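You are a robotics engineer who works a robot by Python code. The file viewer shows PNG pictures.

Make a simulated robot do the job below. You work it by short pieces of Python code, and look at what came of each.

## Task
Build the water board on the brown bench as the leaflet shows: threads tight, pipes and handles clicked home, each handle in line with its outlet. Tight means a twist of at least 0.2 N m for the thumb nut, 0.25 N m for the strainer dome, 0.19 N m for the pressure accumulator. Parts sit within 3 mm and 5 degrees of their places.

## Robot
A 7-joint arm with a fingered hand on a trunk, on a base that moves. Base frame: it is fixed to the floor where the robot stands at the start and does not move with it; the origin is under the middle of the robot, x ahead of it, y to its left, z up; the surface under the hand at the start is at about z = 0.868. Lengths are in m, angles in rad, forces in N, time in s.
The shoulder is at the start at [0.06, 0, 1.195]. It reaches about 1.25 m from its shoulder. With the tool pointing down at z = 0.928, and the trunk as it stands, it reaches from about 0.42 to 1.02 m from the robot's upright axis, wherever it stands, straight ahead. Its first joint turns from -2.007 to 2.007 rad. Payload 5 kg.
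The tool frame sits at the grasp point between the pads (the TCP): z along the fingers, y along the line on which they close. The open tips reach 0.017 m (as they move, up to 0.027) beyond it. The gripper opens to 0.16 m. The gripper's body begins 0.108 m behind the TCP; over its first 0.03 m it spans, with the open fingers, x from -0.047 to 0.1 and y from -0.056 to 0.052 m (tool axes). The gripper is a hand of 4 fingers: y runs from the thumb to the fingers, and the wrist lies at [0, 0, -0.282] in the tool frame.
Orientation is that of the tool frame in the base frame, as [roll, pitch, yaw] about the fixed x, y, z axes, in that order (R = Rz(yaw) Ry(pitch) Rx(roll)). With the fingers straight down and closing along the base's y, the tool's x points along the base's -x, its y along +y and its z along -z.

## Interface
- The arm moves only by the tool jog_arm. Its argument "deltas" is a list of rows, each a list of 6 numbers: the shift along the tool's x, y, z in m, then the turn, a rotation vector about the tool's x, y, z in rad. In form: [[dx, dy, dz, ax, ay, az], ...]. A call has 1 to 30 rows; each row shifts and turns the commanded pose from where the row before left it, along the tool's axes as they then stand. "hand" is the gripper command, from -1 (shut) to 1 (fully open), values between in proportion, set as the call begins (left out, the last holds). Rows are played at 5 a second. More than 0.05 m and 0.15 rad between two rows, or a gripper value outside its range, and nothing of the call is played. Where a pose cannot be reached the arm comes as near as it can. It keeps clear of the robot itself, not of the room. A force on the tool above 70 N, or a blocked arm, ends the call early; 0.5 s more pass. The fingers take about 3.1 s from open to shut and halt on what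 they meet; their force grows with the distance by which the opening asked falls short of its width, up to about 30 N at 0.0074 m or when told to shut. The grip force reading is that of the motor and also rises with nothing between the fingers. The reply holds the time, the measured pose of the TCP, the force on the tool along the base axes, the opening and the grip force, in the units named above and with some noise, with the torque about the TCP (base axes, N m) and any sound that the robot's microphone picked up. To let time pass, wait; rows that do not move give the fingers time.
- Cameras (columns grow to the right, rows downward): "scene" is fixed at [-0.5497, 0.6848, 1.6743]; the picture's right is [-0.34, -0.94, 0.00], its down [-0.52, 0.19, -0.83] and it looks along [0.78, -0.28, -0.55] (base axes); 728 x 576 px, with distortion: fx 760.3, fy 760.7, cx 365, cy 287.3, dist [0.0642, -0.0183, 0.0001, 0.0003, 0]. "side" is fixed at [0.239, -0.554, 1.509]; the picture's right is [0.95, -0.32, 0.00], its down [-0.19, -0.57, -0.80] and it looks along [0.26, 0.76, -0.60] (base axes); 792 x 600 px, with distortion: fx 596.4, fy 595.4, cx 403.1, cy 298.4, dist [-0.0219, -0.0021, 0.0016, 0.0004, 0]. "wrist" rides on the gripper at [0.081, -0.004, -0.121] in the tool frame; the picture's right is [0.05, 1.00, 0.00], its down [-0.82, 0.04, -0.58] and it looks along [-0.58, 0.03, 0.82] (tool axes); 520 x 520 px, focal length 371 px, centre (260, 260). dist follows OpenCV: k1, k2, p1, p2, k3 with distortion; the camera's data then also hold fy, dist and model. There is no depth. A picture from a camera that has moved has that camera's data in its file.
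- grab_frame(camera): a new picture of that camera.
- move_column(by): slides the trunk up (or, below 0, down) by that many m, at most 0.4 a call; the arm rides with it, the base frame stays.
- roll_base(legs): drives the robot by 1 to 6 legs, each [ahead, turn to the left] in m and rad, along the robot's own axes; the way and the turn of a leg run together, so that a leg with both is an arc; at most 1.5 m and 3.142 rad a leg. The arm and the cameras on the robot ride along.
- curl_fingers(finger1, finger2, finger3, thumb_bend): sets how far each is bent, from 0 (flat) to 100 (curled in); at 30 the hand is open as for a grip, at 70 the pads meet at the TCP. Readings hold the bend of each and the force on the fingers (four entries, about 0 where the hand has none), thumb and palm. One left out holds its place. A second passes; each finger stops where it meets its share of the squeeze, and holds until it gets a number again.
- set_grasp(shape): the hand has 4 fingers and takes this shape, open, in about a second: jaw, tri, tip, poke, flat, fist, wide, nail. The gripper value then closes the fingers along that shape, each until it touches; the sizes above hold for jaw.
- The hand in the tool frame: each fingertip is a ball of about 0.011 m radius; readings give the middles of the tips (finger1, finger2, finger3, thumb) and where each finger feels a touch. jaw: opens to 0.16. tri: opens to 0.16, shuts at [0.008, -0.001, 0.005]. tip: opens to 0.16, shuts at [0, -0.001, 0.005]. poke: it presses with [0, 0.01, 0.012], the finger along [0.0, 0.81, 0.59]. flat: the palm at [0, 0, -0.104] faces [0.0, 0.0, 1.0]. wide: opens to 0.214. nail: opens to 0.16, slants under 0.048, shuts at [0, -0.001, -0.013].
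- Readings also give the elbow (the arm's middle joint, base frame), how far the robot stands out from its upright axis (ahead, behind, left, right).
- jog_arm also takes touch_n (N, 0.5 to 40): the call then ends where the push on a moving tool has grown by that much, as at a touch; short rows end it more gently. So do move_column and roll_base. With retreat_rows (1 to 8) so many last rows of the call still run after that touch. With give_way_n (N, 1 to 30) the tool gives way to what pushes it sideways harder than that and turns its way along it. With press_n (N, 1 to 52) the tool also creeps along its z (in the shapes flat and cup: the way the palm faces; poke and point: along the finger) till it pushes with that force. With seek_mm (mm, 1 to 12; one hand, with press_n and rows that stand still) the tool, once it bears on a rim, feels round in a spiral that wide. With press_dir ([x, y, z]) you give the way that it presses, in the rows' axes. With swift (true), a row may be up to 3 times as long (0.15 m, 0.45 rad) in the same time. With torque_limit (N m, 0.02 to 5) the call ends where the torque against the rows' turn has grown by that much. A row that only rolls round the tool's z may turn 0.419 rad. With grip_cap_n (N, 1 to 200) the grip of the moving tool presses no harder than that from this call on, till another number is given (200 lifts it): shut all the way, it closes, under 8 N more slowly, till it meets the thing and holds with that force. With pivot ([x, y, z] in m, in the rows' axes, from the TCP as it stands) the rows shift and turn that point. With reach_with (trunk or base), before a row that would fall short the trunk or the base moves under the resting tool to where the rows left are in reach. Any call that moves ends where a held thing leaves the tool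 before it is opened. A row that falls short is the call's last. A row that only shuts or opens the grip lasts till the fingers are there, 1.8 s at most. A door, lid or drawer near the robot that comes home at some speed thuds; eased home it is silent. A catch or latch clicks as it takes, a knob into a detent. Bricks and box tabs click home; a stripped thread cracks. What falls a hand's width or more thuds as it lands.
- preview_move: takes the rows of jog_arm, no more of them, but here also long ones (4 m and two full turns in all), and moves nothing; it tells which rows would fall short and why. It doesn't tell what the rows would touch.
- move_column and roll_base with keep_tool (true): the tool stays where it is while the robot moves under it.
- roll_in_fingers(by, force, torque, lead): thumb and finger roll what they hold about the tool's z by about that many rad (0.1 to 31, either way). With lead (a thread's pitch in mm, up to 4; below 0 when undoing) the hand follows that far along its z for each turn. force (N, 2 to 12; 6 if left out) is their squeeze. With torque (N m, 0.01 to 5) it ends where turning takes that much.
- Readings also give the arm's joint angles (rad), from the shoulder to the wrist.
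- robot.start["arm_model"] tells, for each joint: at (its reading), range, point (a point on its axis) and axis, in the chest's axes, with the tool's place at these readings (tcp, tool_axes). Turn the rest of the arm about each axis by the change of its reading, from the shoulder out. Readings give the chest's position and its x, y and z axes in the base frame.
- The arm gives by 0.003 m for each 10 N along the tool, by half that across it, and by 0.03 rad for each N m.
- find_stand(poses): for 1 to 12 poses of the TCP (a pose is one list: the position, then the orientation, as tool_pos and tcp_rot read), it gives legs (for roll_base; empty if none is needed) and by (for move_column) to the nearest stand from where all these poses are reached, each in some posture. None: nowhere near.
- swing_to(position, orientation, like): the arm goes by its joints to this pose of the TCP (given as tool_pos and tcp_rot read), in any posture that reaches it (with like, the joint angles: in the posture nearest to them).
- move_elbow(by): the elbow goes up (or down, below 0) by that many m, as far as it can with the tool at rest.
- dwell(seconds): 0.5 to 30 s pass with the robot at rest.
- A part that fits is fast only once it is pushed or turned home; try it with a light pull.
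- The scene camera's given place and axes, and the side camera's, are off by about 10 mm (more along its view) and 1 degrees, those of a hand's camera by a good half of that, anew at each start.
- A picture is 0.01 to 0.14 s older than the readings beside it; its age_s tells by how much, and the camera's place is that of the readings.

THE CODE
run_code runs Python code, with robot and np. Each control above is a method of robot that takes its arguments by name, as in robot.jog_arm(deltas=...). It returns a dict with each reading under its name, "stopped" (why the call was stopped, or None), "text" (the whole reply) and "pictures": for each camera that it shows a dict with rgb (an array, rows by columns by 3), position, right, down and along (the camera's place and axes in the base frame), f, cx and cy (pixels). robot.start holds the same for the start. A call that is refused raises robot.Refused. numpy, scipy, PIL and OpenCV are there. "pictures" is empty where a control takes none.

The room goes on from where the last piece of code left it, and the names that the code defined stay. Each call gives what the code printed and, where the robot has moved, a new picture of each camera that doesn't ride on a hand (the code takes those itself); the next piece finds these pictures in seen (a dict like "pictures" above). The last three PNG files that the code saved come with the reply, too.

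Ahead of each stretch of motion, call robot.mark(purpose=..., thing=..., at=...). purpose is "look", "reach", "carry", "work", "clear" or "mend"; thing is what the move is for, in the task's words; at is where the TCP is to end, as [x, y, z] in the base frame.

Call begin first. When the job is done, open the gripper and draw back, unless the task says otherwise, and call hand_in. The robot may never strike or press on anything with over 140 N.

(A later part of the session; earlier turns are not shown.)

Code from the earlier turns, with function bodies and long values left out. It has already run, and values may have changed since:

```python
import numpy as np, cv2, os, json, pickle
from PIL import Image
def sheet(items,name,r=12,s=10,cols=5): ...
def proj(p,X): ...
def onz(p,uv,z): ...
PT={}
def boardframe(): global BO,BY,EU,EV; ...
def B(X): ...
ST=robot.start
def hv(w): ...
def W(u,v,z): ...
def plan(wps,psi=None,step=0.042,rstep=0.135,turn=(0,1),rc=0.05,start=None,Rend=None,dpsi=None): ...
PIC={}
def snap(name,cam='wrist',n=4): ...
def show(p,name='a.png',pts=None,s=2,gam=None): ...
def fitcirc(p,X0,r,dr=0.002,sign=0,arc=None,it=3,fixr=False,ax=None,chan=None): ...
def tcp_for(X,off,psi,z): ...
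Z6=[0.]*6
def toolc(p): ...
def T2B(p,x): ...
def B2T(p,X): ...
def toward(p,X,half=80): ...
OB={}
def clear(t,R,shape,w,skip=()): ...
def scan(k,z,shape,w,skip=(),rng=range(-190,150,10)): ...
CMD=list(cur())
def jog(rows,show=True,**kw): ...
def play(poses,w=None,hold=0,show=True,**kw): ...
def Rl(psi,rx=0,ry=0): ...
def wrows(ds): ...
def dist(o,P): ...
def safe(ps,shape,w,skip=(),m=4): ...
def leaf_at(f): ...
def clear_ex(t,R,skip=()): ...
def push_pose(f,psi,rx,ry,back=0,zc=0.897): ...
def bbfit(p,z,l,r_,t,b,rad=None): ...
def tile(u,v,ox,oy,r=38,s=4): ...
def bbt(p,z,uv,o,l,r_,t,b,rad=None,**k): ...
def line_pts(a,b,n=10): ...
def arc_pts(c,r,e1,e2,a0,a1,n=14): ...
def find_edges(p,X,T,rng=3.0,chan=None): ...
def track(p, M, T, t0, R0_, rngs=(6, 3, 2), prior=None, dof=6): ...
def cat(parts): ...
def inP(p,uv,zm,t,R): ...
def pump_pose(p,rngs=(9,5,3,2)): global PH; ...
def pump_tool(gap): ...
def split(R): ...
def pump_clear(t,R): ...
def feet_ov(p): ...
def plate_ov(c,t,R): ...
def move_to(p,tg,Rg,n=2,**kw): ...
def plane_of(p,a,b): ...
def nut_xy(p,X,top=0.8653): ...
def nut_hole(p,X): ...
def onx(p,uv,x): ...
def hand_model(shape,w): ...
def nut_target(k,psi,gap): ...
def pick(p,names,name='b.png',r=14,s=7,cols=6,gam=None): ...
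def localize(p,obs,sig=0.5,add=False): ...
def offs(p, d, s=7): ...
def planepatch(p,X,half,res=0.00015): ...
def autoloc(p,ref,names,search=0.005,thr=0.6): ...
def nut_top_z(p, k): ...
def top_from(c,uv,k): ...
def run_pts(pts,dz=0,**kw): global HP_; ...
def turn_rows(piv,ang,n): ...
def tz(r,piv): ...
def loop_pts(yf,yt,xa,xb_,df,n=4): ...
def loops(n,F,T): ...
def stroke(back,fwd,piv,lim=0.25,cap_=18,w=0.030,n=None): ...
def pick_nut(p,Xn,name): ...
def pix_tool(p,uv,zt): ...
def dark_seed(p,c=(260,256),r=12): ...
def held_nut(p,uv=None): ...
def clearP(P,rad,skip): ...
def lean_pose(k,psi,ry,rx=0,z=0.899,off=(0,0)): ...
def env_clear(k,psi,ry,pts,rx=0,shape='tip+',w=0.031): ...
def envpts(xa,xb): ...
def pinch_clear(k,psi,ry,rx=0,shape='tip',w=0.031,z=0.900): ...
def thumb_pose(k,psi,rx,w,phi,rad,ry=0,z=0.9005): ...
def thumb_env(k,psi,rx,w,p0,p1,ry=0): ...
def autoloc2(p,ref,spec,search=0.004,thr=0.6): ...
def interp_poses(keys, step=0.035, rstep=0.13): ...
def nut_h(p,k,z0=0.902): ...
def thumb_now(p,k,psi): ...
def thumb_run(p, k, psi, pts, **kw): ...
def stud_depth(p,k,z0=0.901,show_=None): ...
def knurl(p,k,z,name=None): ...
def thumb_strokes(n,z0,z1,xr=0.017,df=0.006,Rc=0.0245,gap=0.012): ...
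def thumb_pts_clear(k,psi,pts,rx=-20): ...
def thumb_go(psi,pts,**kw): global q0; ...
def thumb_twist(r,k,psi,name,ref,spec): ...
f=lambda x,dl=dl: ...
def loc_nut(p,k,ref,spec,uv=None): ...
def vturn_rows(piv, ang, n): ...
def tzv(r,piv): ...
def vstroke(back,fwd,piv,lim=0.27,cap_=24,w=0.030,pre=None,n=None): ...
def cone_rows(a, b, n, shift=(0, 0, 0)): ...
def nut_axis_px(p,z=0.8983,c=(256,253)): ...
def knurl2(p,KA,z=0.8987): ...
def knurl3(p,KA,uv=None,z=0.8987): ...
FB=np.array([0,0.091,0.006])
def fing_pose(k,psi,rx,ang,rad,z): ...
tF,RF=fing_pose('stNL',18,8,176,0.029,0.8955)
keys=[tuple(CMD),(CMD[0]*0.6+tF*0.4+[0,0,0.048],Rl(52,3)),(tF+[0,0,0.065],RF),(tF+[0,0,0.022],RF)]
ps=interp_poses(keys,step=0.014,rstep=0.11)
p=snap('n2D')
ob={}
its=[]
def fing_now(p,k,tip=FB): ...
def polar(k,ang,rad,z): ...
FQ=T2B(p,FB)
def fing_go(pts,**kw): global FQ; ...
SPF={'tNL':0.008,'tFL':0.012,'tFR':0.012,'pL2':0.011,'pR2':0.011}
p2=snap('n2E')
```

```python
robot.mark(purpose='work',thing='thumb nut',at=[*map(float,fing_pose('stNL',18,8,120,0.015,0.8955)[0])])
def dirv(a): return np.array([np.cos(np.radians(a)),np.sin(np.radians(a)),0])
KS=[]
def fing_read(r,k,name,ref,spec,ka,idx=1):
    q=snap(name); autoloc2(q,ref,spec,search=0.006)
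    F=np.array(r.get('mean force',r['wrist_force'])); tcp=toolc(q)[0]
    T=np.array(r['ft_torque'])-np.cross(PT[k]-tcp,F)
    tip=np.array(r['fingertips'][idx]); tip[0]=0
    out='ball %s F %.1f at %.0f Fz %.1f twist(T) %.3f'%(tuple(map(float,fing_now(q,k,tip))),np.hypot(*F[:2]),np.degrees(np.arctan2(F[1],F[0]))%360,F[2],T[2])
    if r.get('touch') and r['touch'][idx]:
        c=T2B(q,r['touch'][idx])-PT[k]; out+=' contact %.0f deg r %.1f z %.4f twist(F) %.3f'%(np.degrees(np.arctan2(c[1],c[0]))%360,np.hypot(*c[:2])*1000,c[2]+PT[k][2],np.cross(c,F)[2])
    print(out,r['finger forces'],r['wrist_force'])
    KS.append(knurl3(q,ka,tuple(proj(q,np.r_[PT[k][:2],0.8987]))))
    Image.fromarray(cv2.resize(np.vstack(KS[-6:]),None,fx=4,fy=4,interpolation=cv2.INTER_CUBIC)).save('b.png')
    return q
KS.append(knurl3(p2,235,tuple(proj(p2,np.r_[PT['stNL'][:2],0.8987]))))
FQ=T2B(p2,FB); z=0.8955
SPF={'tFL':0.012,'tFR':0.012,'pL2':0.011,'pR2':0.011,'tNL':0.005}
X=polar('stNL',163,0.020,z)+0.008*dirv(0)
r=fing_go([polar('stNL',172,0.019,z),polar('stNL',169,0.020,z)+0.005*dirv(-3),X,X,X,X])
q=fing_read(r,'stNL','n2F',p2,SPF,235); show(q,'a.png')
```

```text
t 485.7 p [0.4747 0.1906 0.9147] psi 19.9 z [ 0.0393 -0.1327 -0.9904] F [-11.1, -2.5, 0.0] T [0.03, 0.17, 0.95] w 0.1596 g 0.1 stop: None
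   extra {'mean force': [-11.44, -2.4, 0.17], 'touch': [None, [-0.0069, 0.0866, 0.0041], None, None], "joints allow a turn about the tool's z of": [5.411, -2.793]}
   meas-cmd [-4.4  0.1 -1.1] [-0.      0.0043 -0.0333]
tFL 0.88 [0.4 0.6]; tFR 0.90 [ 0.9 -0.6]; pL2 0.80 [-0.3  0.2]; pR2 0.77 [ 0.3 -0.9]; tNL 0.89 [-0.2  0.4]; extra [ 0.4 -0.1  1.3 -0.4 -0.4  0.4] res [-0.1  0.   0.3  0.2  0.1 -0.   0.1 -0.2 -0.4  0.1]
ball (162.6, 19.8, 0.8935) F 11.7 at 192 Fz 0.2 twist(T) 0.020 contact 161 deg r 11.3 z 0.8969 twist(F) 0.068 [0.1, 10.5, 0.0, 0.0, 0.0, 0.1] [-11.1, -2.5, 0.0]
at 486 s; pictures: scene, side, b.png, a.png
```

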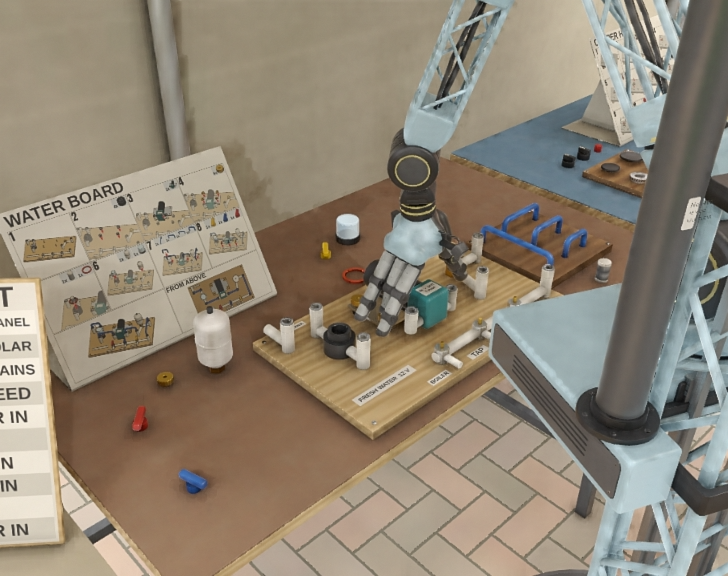

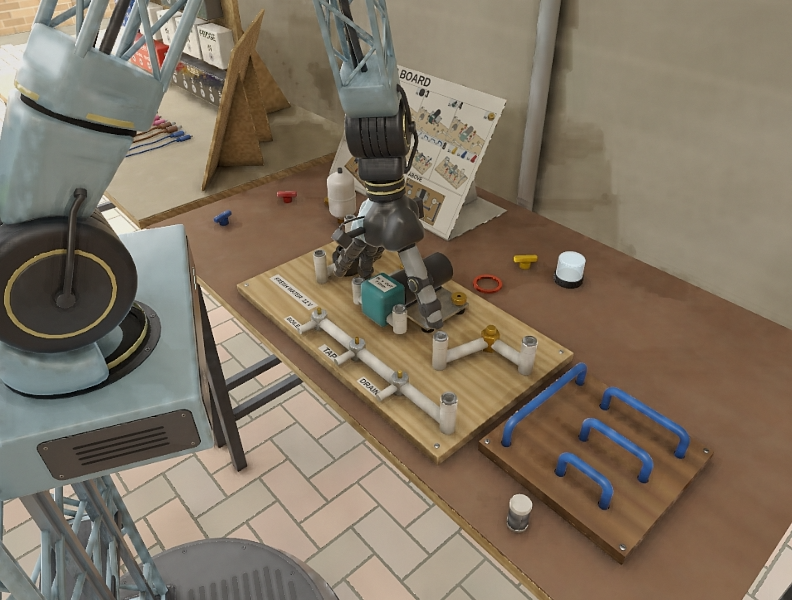

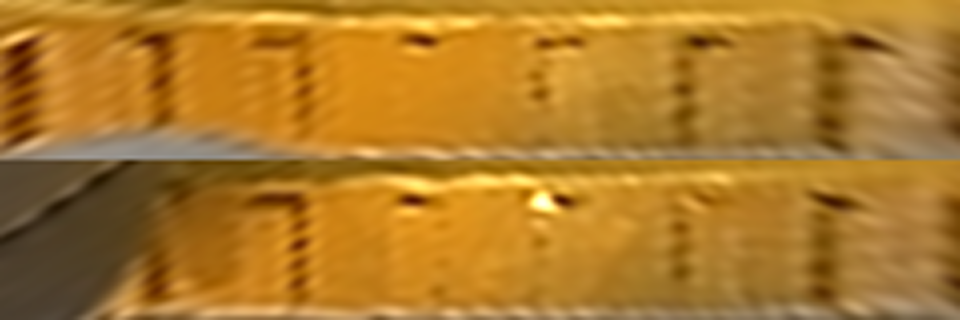

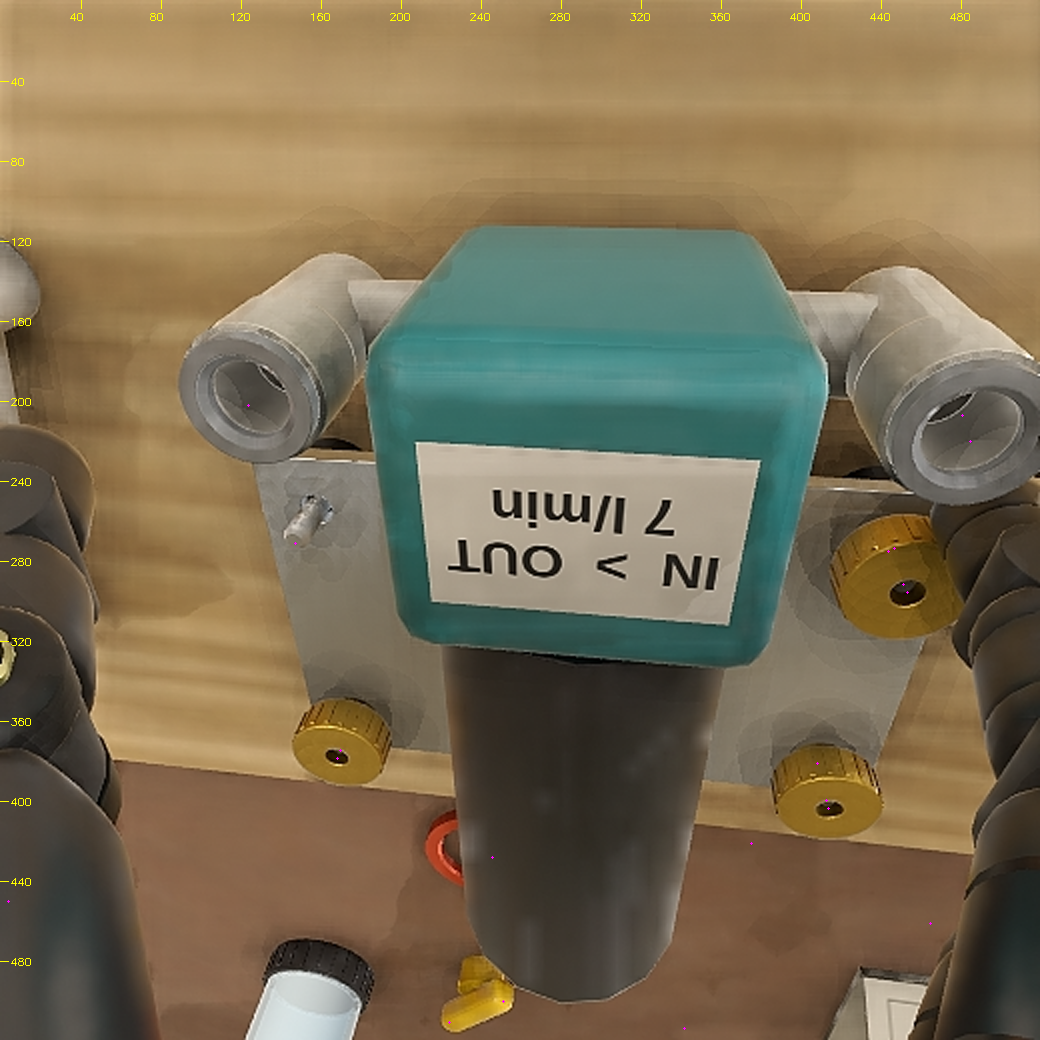

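```python
def fcmd(k,th,F,lead=35,z=0.896,c=0.00068): return polar(k,th,0.019,z)+c*F*dirv(th+lead+180)
X=fcmd('stNL',150,27)
r=fing_go([fcmd('stNL',160,19),fcmd('stNL',156,26),X,X,X,X])
q=fing_read(r,'stNL','n2G',p2,SPF,235)
```

```text
t 487.4 p [0.4889 0.1986 0.9149] psi 19.4 z [ 0.0408 -0.1248 -0.9913] F [-10.6, 8.4, 0.9] T [0.16, 0.19, 0.74] w 0.1599 g 0.0 stop: None
   extra {'mean force': [-10.59, 6.35, 0.63], 'touch': [None, [-0.0028, 0.0888, 0.0045], None, None], "joints allow a turn about the tool's z of": [5.411, -2.618]}
   meas-cmd [-2.1  2.8 -1.2] [-0.0071 -0.0007 -0.0173]
tFL 0.82 [1.3 0. ]; tFR 0.81 [ 1.5 -0.6]; pL2 0.63 [ 2.4 -2.1]; pR2 0.66 [ 1.5 -0.6]; tNL 0.87 [1. 0.]; extra [ 1.7 -0.6 -1.3  2.  -3.   0.2] res [-1.5 -0.2  0.3 -0.   5.3 -0.7  0.   0.6 -2.9  0.3]
ball (109.7, 21.8, 0.8985) F 12.3 at 149 Fz 0.6 twist(T) 0.160 contact 99 deg r 14.2 z 0.8989 twist(F) 0.135 [0.0, 13.4, 0.1, 0.1, 0.0, 0.0] [-10.6, 8.4, 0.9]
at 487 s; pictures: scene, side, b.png
```

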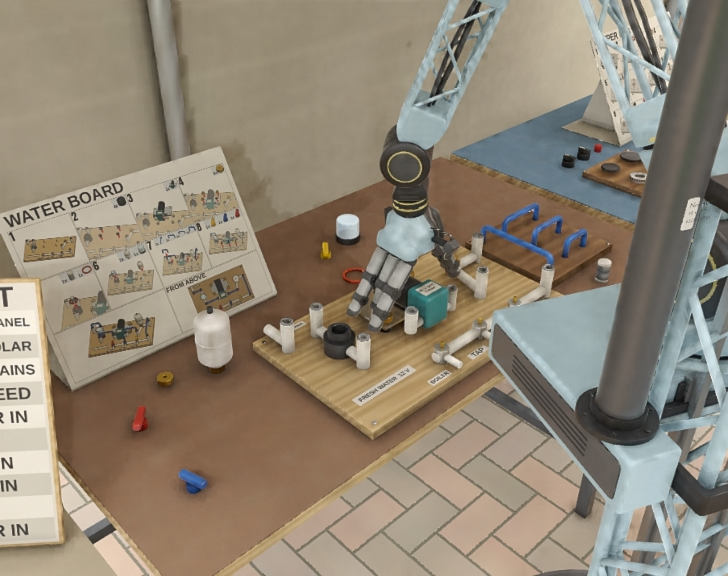

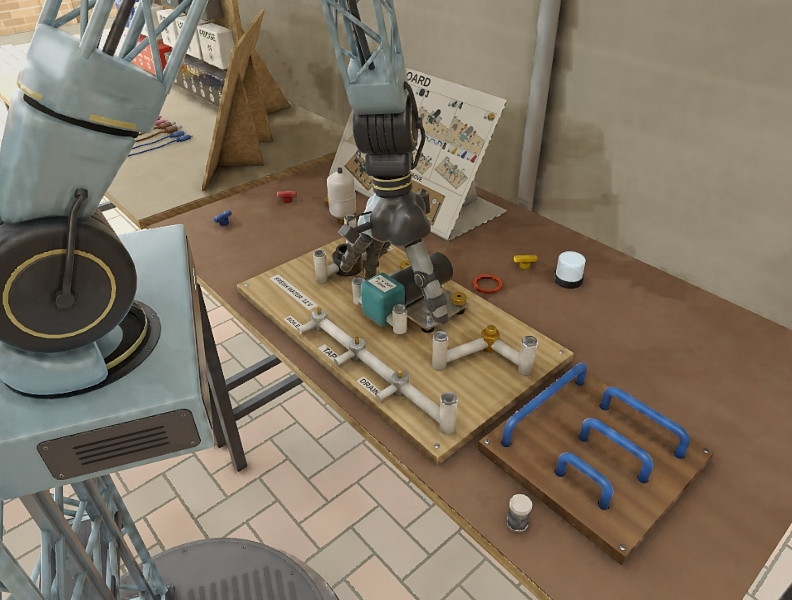

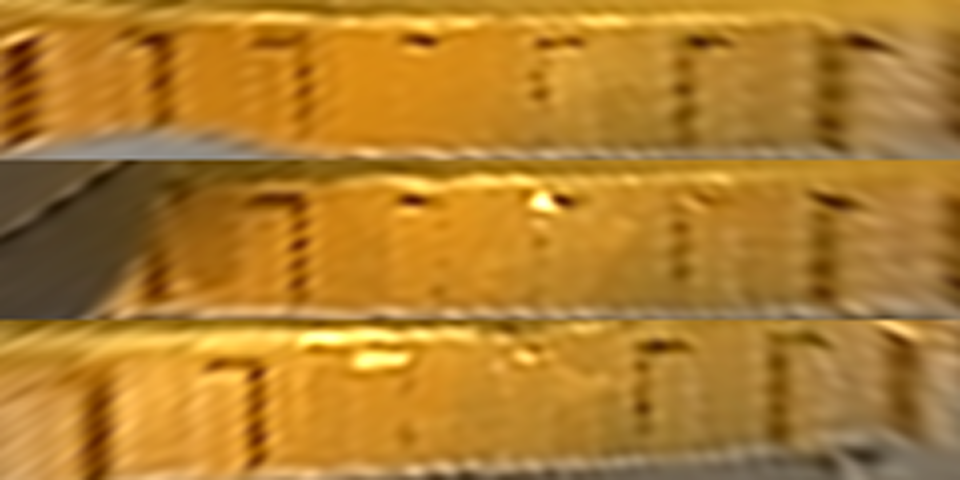

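```python
q=PIC['n2G']; q.pop('extra',None)
autoloc2(q,PIC['n2F'],{'tFL':0.012,'tFR':0.012,'tNL':0.005},search=0.006)
show(q,'a.png')
F=np.array(ST['mean force']); c=T2B(q,ST['touch'][1])-PT['stNL']; print(fing_now(q,'stNL',np.array(ST['fingertips'][1])),np.degrees(np.arctan2(c[1],c[0])),np.hypot(*c[:2]),c[2]+0.8957,np.cross(c,F)[2],(np.array(ST['ft_torque'])-np.cross(PT['stNL']-toolc(q)[0],F))[2])
ims=[knurl3(PIC[k],235,tuple(proj(PIC[k],np.r_[PT['stNL'][:2],0.8987]))) for k in ('n2D','n2E','n2F','n2G')]
Image.fromarray(cv2.resize(np.vstack(ims),None,fx=4,fy=4,interpolation=cv2.INTER_CUBIC)).save('b.png')
sheet([(k,PIC[k],tuple(proj(PIC[k],PT['tNL']))) for k in ('n2E','n2F','n2G')],'c.png',r=45,s=5,cols=3)
```

```text
tFL 0.85 [ 1.3 -0.2]; tFR 0.86 [ 1.5 -0.6]; tNL 0.94 [ 1.  -0.2]; extra [ 0.7 -0.6 -0.   0.4  0.8 -0.5] res [ 0.1 -0.   0.  -0.  -0.  -0.1]
(np.float64(106.8), np.float64(21.3), np.float64(0.8979)) 95.29111508613686 0.013862408249019359 0.8982614951232865 0.13805992941073195 0.16408454487888413
at 487 s; pictures: a.png, b.png, c.png
```

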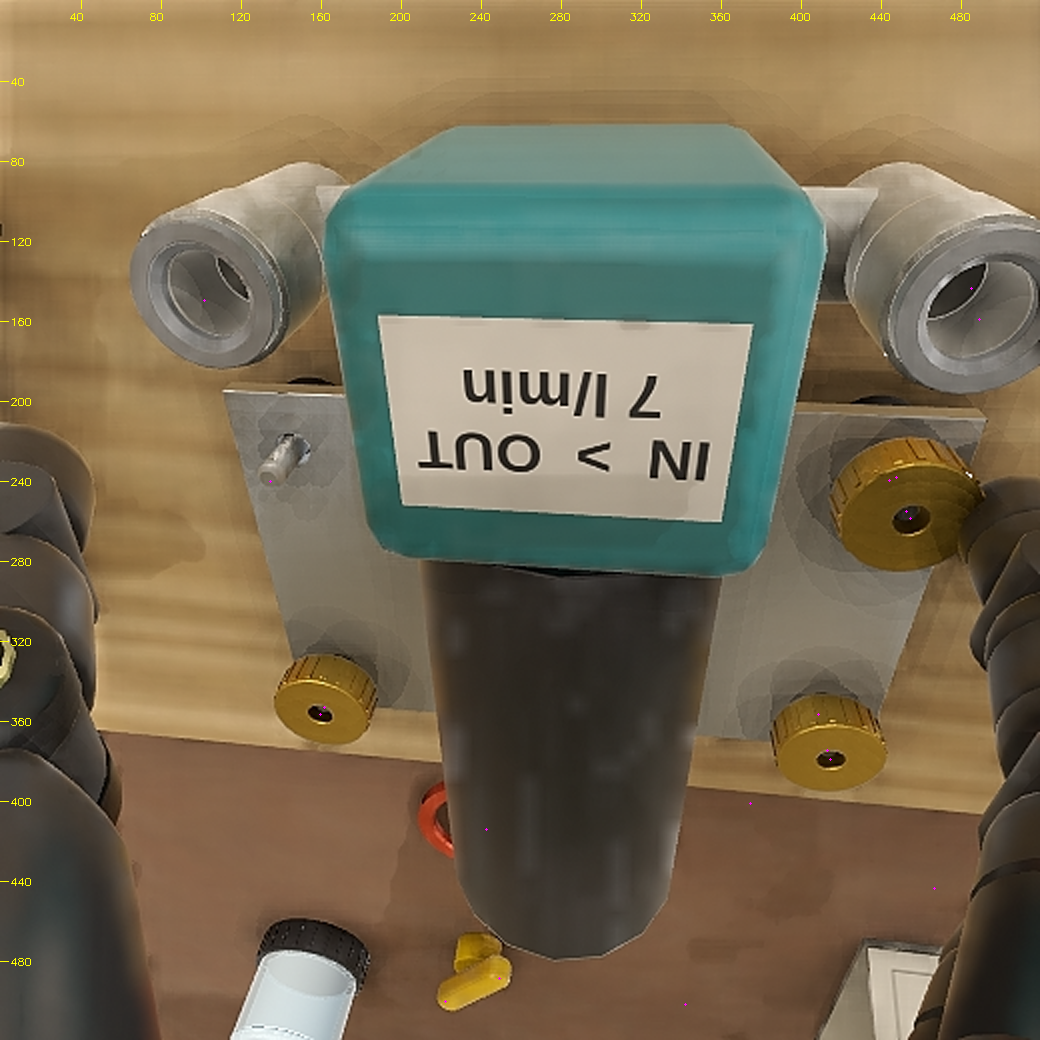

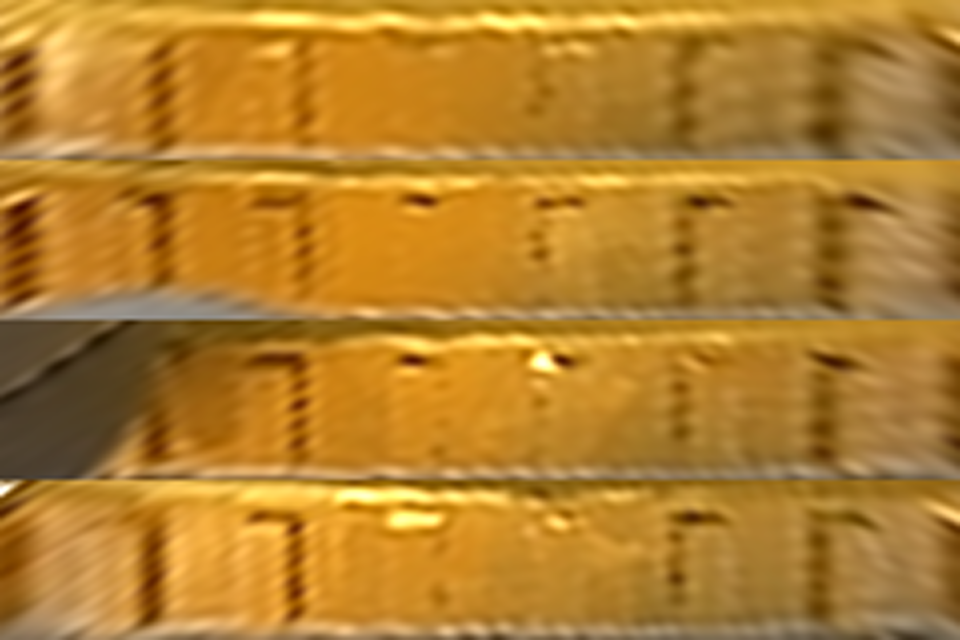

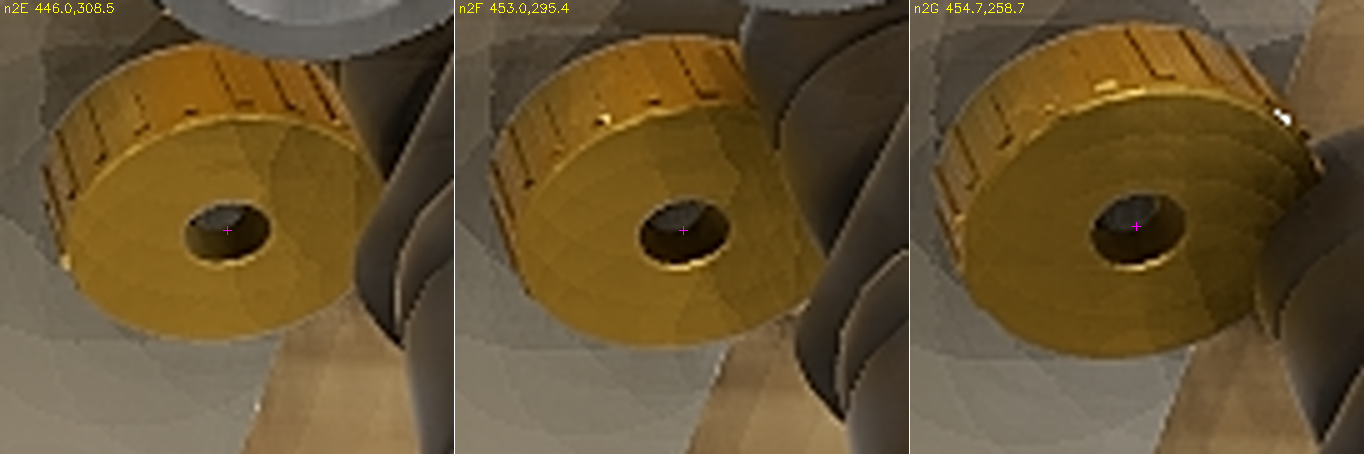

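```python
SPF={'tFL':0.012,'tFR':0.012,'tNL':0.005}; KS=ims[-1:]
X=FQ+np.array([0.0026,-0.0045,-0.001])
r=fing_go([(FQ+X)/2,X,X,X,X])
q=fing_read(r,'stNL','n2H',PIC['n2G'],SPF,235)
```

```text
t 488.9 p [0.4893 0.1971 0.9161] psi 19.8 z [ 0.0402 -0.1176 -0.9922] F [-16.4, 18.3, 0.4] T [0.33, 0.26, 0.86] w 0.1599 g 0.1 stop: None
   extra {'mean force': [-15.21, 14.96, 0.99], 'touch': [None, [-0.0026, 0.0897, 0.0048], None, None], "joints allow a turn about the tool's z of": [5.411, -2.618]}
   meas-cmd [-3.7  5.1  1.3] [-0.0123 -0.0024 -0.0198]
tFL 0.89 [-0.3  0.7]; tFR 0.95 [ 0.3 -0.4]; tNL 0.95 [-1.   0.4]; extra [-0.1  0.5  1.8  0.   0.1  0.2] res [ 0.  -0.1  0.2 -0.1 -0.2  0.2]
ball (107.5, 20.9, 0.8978) F 21.3 at 135 Fz 1.0 twist(T) 0.185 contact 95 deg r 13.6 z 0.8976 twist(F) 0.188 [0.0, 23.1, 0.1, 0.0, 0.0, 0.0] [-16.4, 18.3, 0.4]
at 489 s; pictures: scene, side, b.png
```

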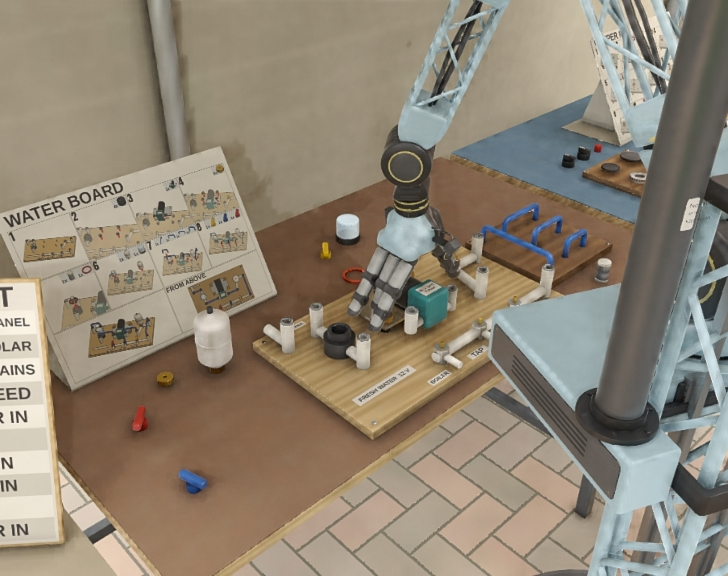

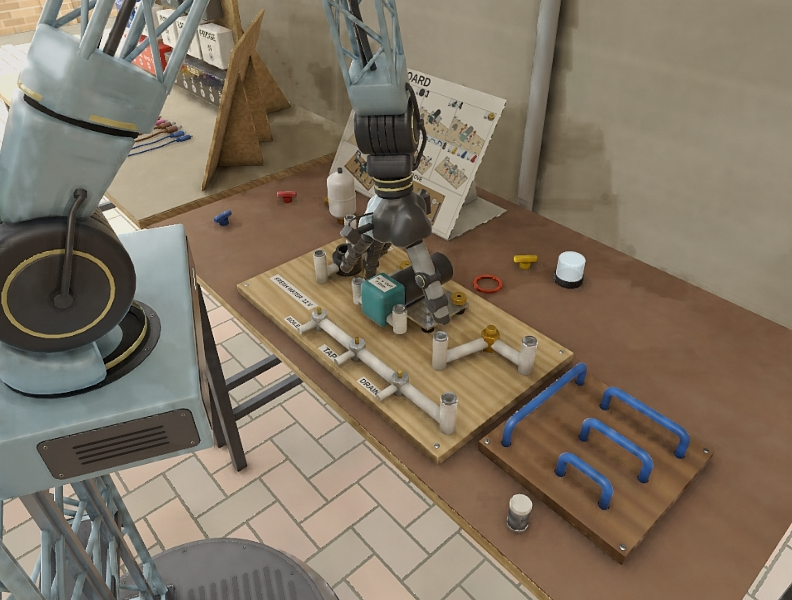

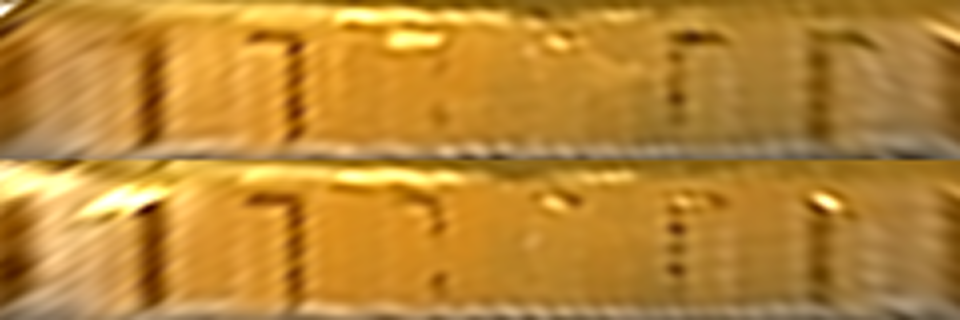

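```python
X=FQ+np.array([0.0038,-0.0003,-0.0003])
r=fing_go([(FQ+X)/2,X,X,X,X])
q=fing_read(r,'stNL','n2I',PIC['n2G'],SPF,235)
```

```text
t 490.2 p [0.4917 0.2001 0.9149] psi 20.3 z [ 0.0355 -0.1162 -0.9926] F [-20.8, 21.8, -0.1] T [0.39, 0.39, 1.09] w 0.1599 g 0.0 stop: None
   extra {'mean force': [-21.0, 20.55, 0.59], 'touch': [None, [-0.0015, 0.0878, 0.0049], None, None], "joints allow a turn about the tool's z of": [5.411, -2.618]}
   meas-cmd [-4.2  7.1  0.1] [-0.0122  0.0022 -0.0234]
tFL 0.92 [ 1.3 -0.4]; tFR 0.93 [ 2.4 -1.3]; tNL 0.95 [ 0.9 -0.7]; extra [ 1.3 -0.4  0.6  0.8  1.3  0.9] res [-0.1  0.1  0.2 -0.3  0.1  0.1]
ball (103.9, 20.5, 0.8983) F 29.4 at 136 Fz 0.6 twist(T) 0.232 contact 94 deg r 13.8 z 0.8982 twist(F) 0.268 [0.0, 28.1, 0.1, 0.0, 0.0, 0.0] [-20.8, 21.8, -0.1]
at 490 s; pictures: scene, side, b.png
```

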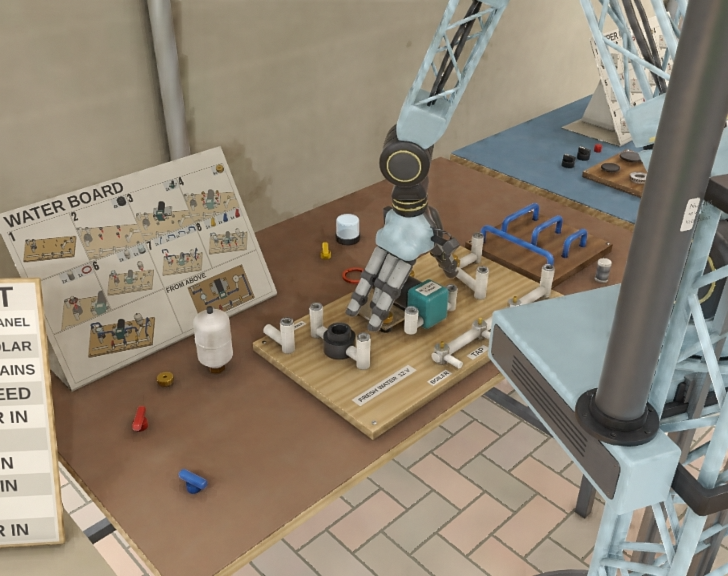

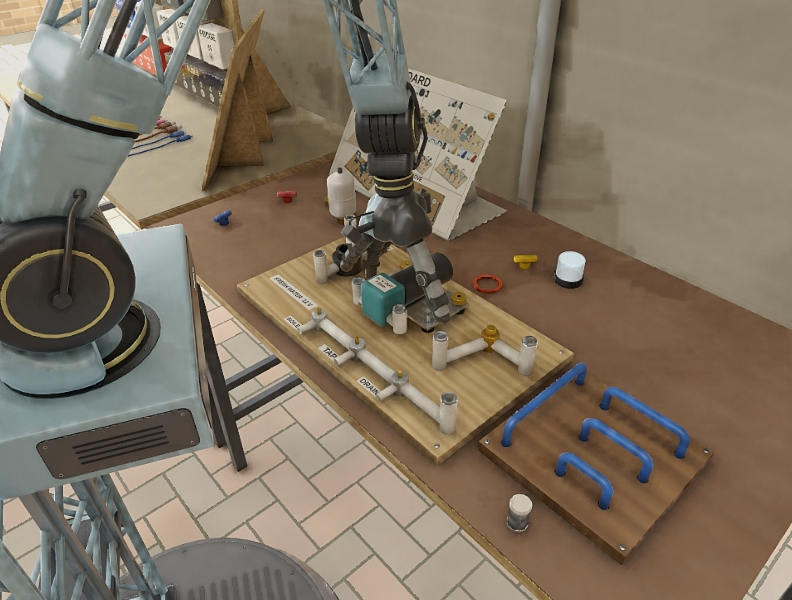

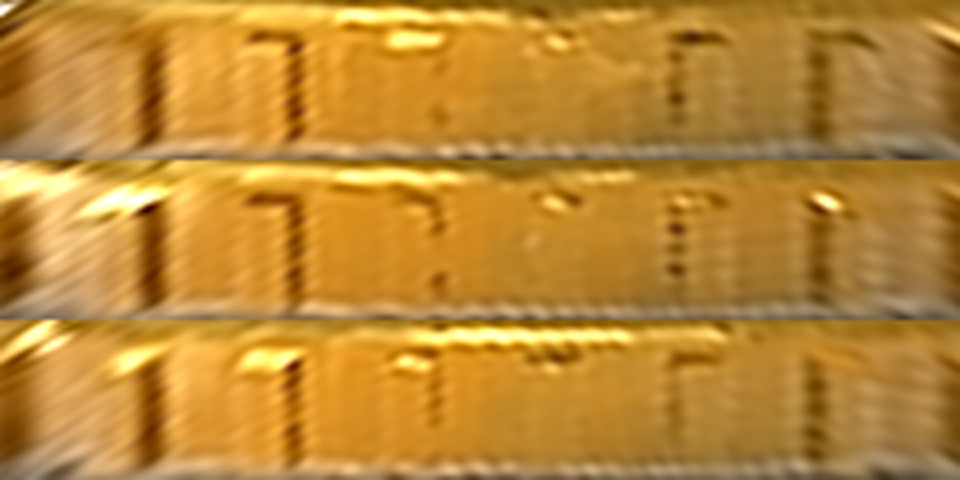

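```python
X=FQ+np.array([0.0016,0.0,0.0])
r=fing_go([X,X,X,X])
q=fing_read(r,'stNL','n2J',PIC['n2G'],SPF,235)
OB['stNL']=('cyl',B(PT['stNL'])[:2],13.5,899.5)
scan('n1',0.869,'tip',0.040,('n1',),range(50,135,5))
```

```text
t 491.1 p [0.4914 0.2008 0.9143] psi 20.3 z [ 0.0355 -0.1162 -0.9926] F [-21.4, 23.8, 0.2] T [0.38, 0.35, 1.05] w 0.1599 g 0.1 stop: None
   extra {'mean force': [-22.15, 23.36, 0.23], 'touch': [None, [0.0009, 0.0883, 0.0052], None, None], "joints allow a turn about the tool's z of": [5.411, -2.618]}
   meas-cmd [-5.1  6.1 -0.5] [-0.0091  0.0016 -0.0176]
tFL 0.92 [0.7 0. ]; tFR 0.94 [ 1.2 -0.3]; tNL 0.89 [0.6 0. ]; extra [ 0.4 -0.4  0.1  0.3  0.6  0.2] res [ 0.1  0.1  0.1 -0.2 -0.  -0. ]
ball (102.0, 20.3, 0.8984) F 32.2 at 133 Fz 0.2 twist(T) 0.207 contact 102 deg r 13.6 z 0.8979 twist(F) 0.230 [0.0, 30.0, 0.0, 0.1, 0.0, 0.1] [-21.4, 23.8, 0.2]
n1 az 58 50:-9(red) 55:-2(red) 60:7(red) 65:4(red) 70:-5(red) 75:-13(red) 80:-15(red) 85:-7(red) 90:1(red) 95:8(accv) 100:8(accv) 105:11(accv) 110:14(accv) 115:13(acc) 120:10(acc) 125:6(acc) 130:2(acc)
at 491 s; pictures: scene, side, b.png
```

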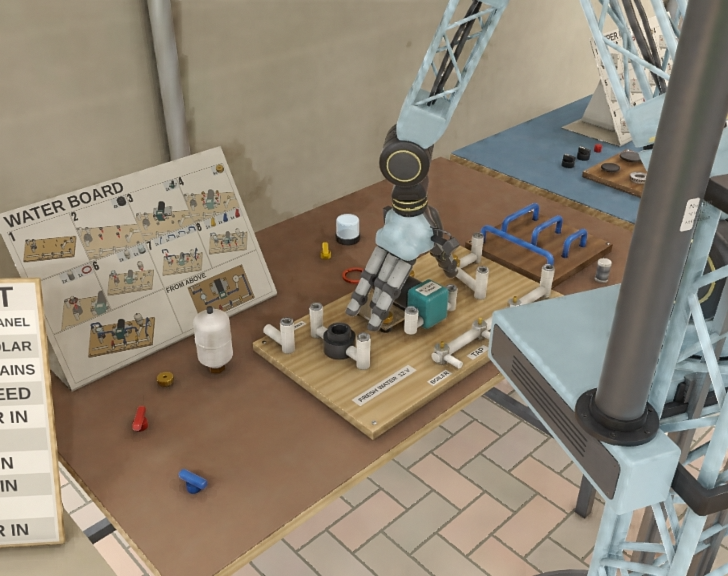

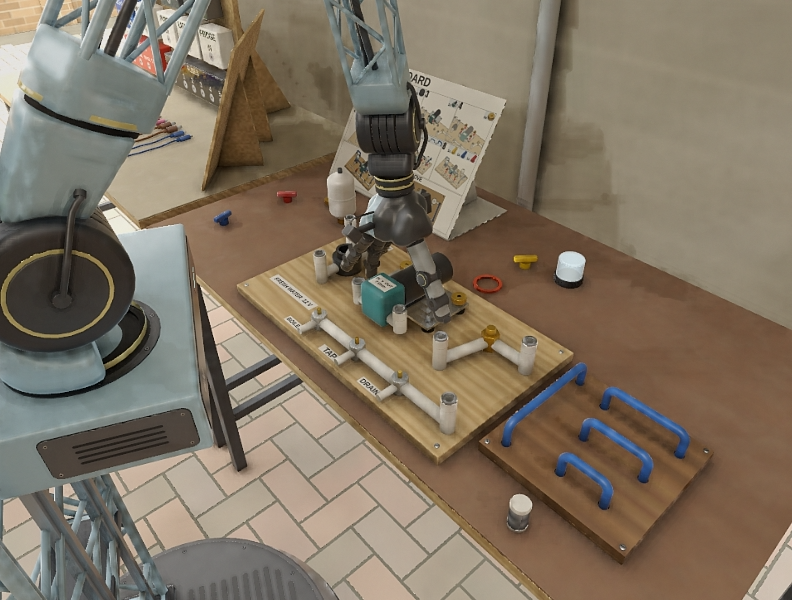

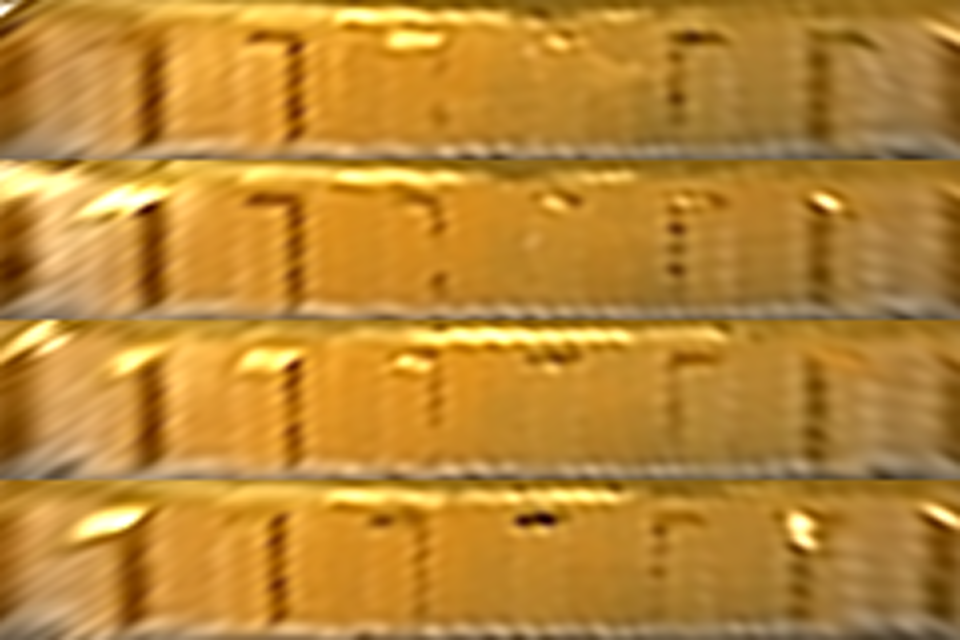

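```python
X=FQ+np.array([0.0040,0.0008,-0.0004])
r=fing_go([(FQ+X)/2,X,X,X,X])
q=fing_read(r,'stNL','n2K',PIC['n2G'],SPF,235)
```

```text
t 492.6 p [0.5047 0.1936 0.9151] psi 16.9 z [ 0.0452 -0.1275 -0.9908] F [6.6, 0.4, -0.4] T [0.0, -0.09, -0.52] w 0.1599 g 0.1 stop: None
   extra {'mean force': [3.72, -0.34, 4.26], 'touch': [None, [0.0059, 0.0889, 0.0045], None, None], "joints allow a turn about the tool's z of": [5.411, -2.618]}
   meas-cmd [ 5.5 -3.5  0.8] [ 0.0071 -0.0042  0.045 ]
tFL 0.65 [0.4 0.3]; tFR 0.94 [ 1.2 -0.3]; tNL 0.82 [0.  0.2]; extra [ 0.3 -0.2  0.7  0.5  0.5  0.8] res [ 0.1  0.1  0.1 -0.3 -0.1  0.1]
ball (29.8, 18.7, 0.8945) F 3.7 at 355 Fz 4.3 twist(T) -0.252 contact 28 deg r 12.5 z 0.8973 twist(F) -0.026 [0.0, 5.3, 0.0, 0.0, 0.0, 0.0] [6.6, 0.4, -0.4]
at 493 s; pictures: scene, side, b.png
```

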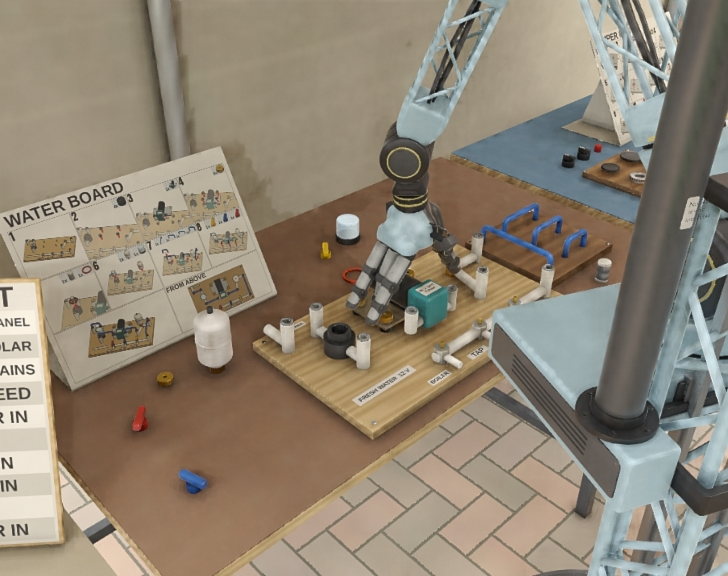

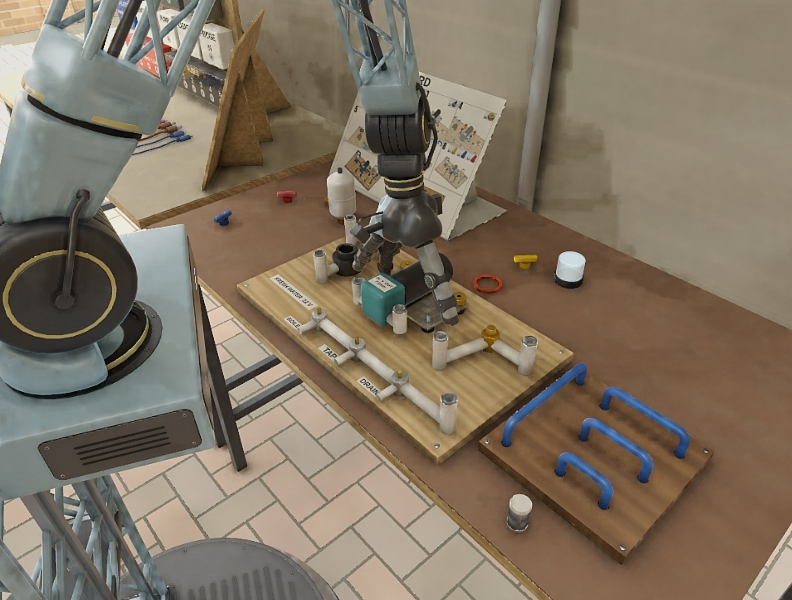

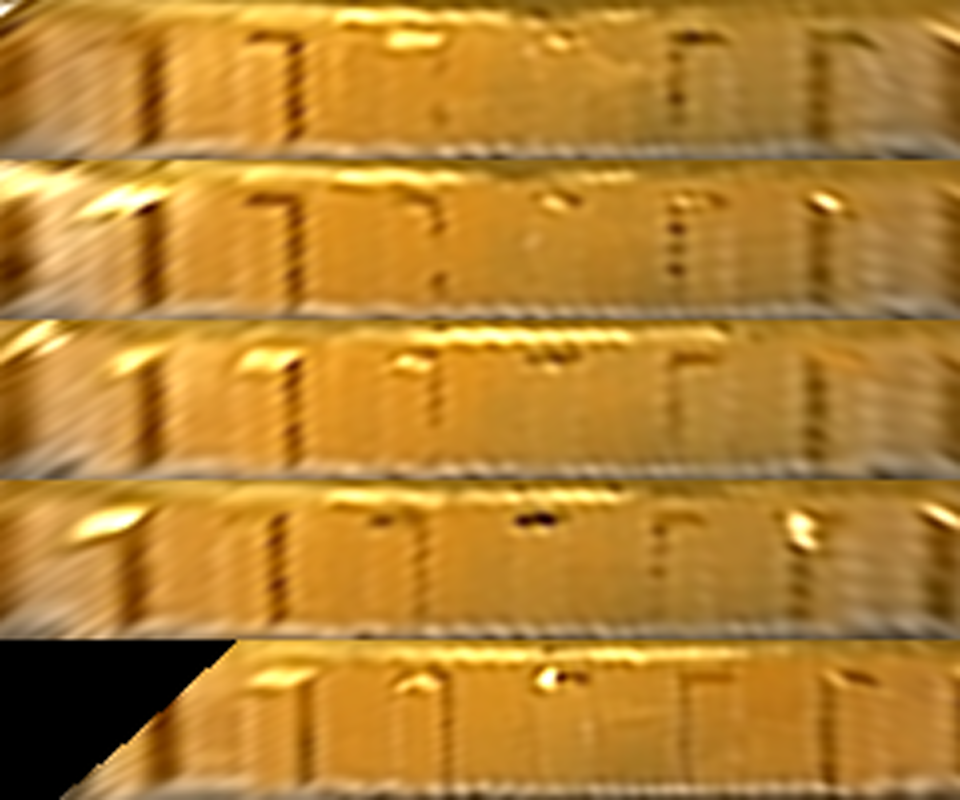

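```python
robot.mark(purpose='clear',thing='thumb nut',at=[0.51,0.20,0.97])
r=jog(wrows([[0.006,0.004,0.004],[0.002,0.004,0.02],[0,0.004,0.035]]))
tg=tcp_for(PT['n1'],(0,-0.0012),114,0.902)
robot.mark(purpose='reach',thing='thumb nut',at=[*map(float,tg[:2]),0.869])
t=CMD[0]
ps=plan([t+[-0.01,0.04,0.05],W(-280,60,1.05),np.r_[tg[:2],1.03]-0.015*EV,np.r_[tg[:2],0.96],tg],114,start=tuple(CMD),turn=(0.05,0.65),rc=0.04)
ws=np.clip(0.16-0.045*0.2*(np.arange(len(ps))-1),0.04,0.16)
cl=[clear(a,b,'tip+',w_,('n1',)) for (a,b),w_ in zip(ps,ws)]; print(len(ps),cl)
assert min(cl)[0]>10
safe(ps[-6:],'tip+',0.04,('n1',),m=-99) if False else None
play(ps,0.040,1)
p=snap('n1a'); show(p,'a.png')
X1,X2,r1,r2,E=nut_xy(p,PT['n1']); print(X1,X2,r1,r2,B2T(p,X1),B2T(p,X2))
```

```text
t 493.7 p [0.5123 0.2058 0.9707] psi 17.9 z [ 0.0473 -0.1299 -0.9904] F [0.1, 0.3, -0.6] T [0.0, 0.0, -0.02] w 0.1599 g 0.0 stop: None
   extra {"joints allow a turn about the tool's z of": [5.411, -2.618]}
   meas-cmd [ 3.7 -2.4 -2.8] [ 0.0083 -0.0044  0.0168]
21 [(51.4, 'sStrIn'), (66.8, 'sStrIn'), (76.9, 'motor'), (74.6, 'motor'), (78.1, 'motor'), (87.5, 'sStrOut'), (93.9, 'sStrOut'), (99.9, 'sStrIn'), (98.0, 'sStrIn'), (101.5, 'sStrIn'), (101.9, 'sTank'), (85.9, 'acc'), (69.6, 'acc'), (55.2, 'accv'), (46.9, 'accv'), (50.0, 'accv'), (60.8, 'acc'), (52.1, 'acc'), (44.2, 'acc'), (34.9, 'acc'), (24.9, 'acc')]
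t 498.5 p [0.4715 0.656  0.9   ] psi 113.4 z [-0.0001 -0.0088 -1.    ] F [-0.2, 0.3, -0.7] T [-0.01, -0.04, 0.03] w 0.0406 g 0.1 stop: None
   extra {"joints allow a turn about the tool's z of": [6.109, -1.047]}
   meas-cmd [ 7.  -3.2 -2. ] [-0.0036  0.008   0.0101]
   err mm [ 7.  -3.2 -2. ] rows 21
[0.4677 0.6589 0.8653] [0.4678 0.659  0.8653] 0.0132031476052392 0.003227491541485583 [-0.005   0.0013  0.0352] [-0.0051  0.0012  0.0352]
at 498 s; pictures: scene, side, a.png
```

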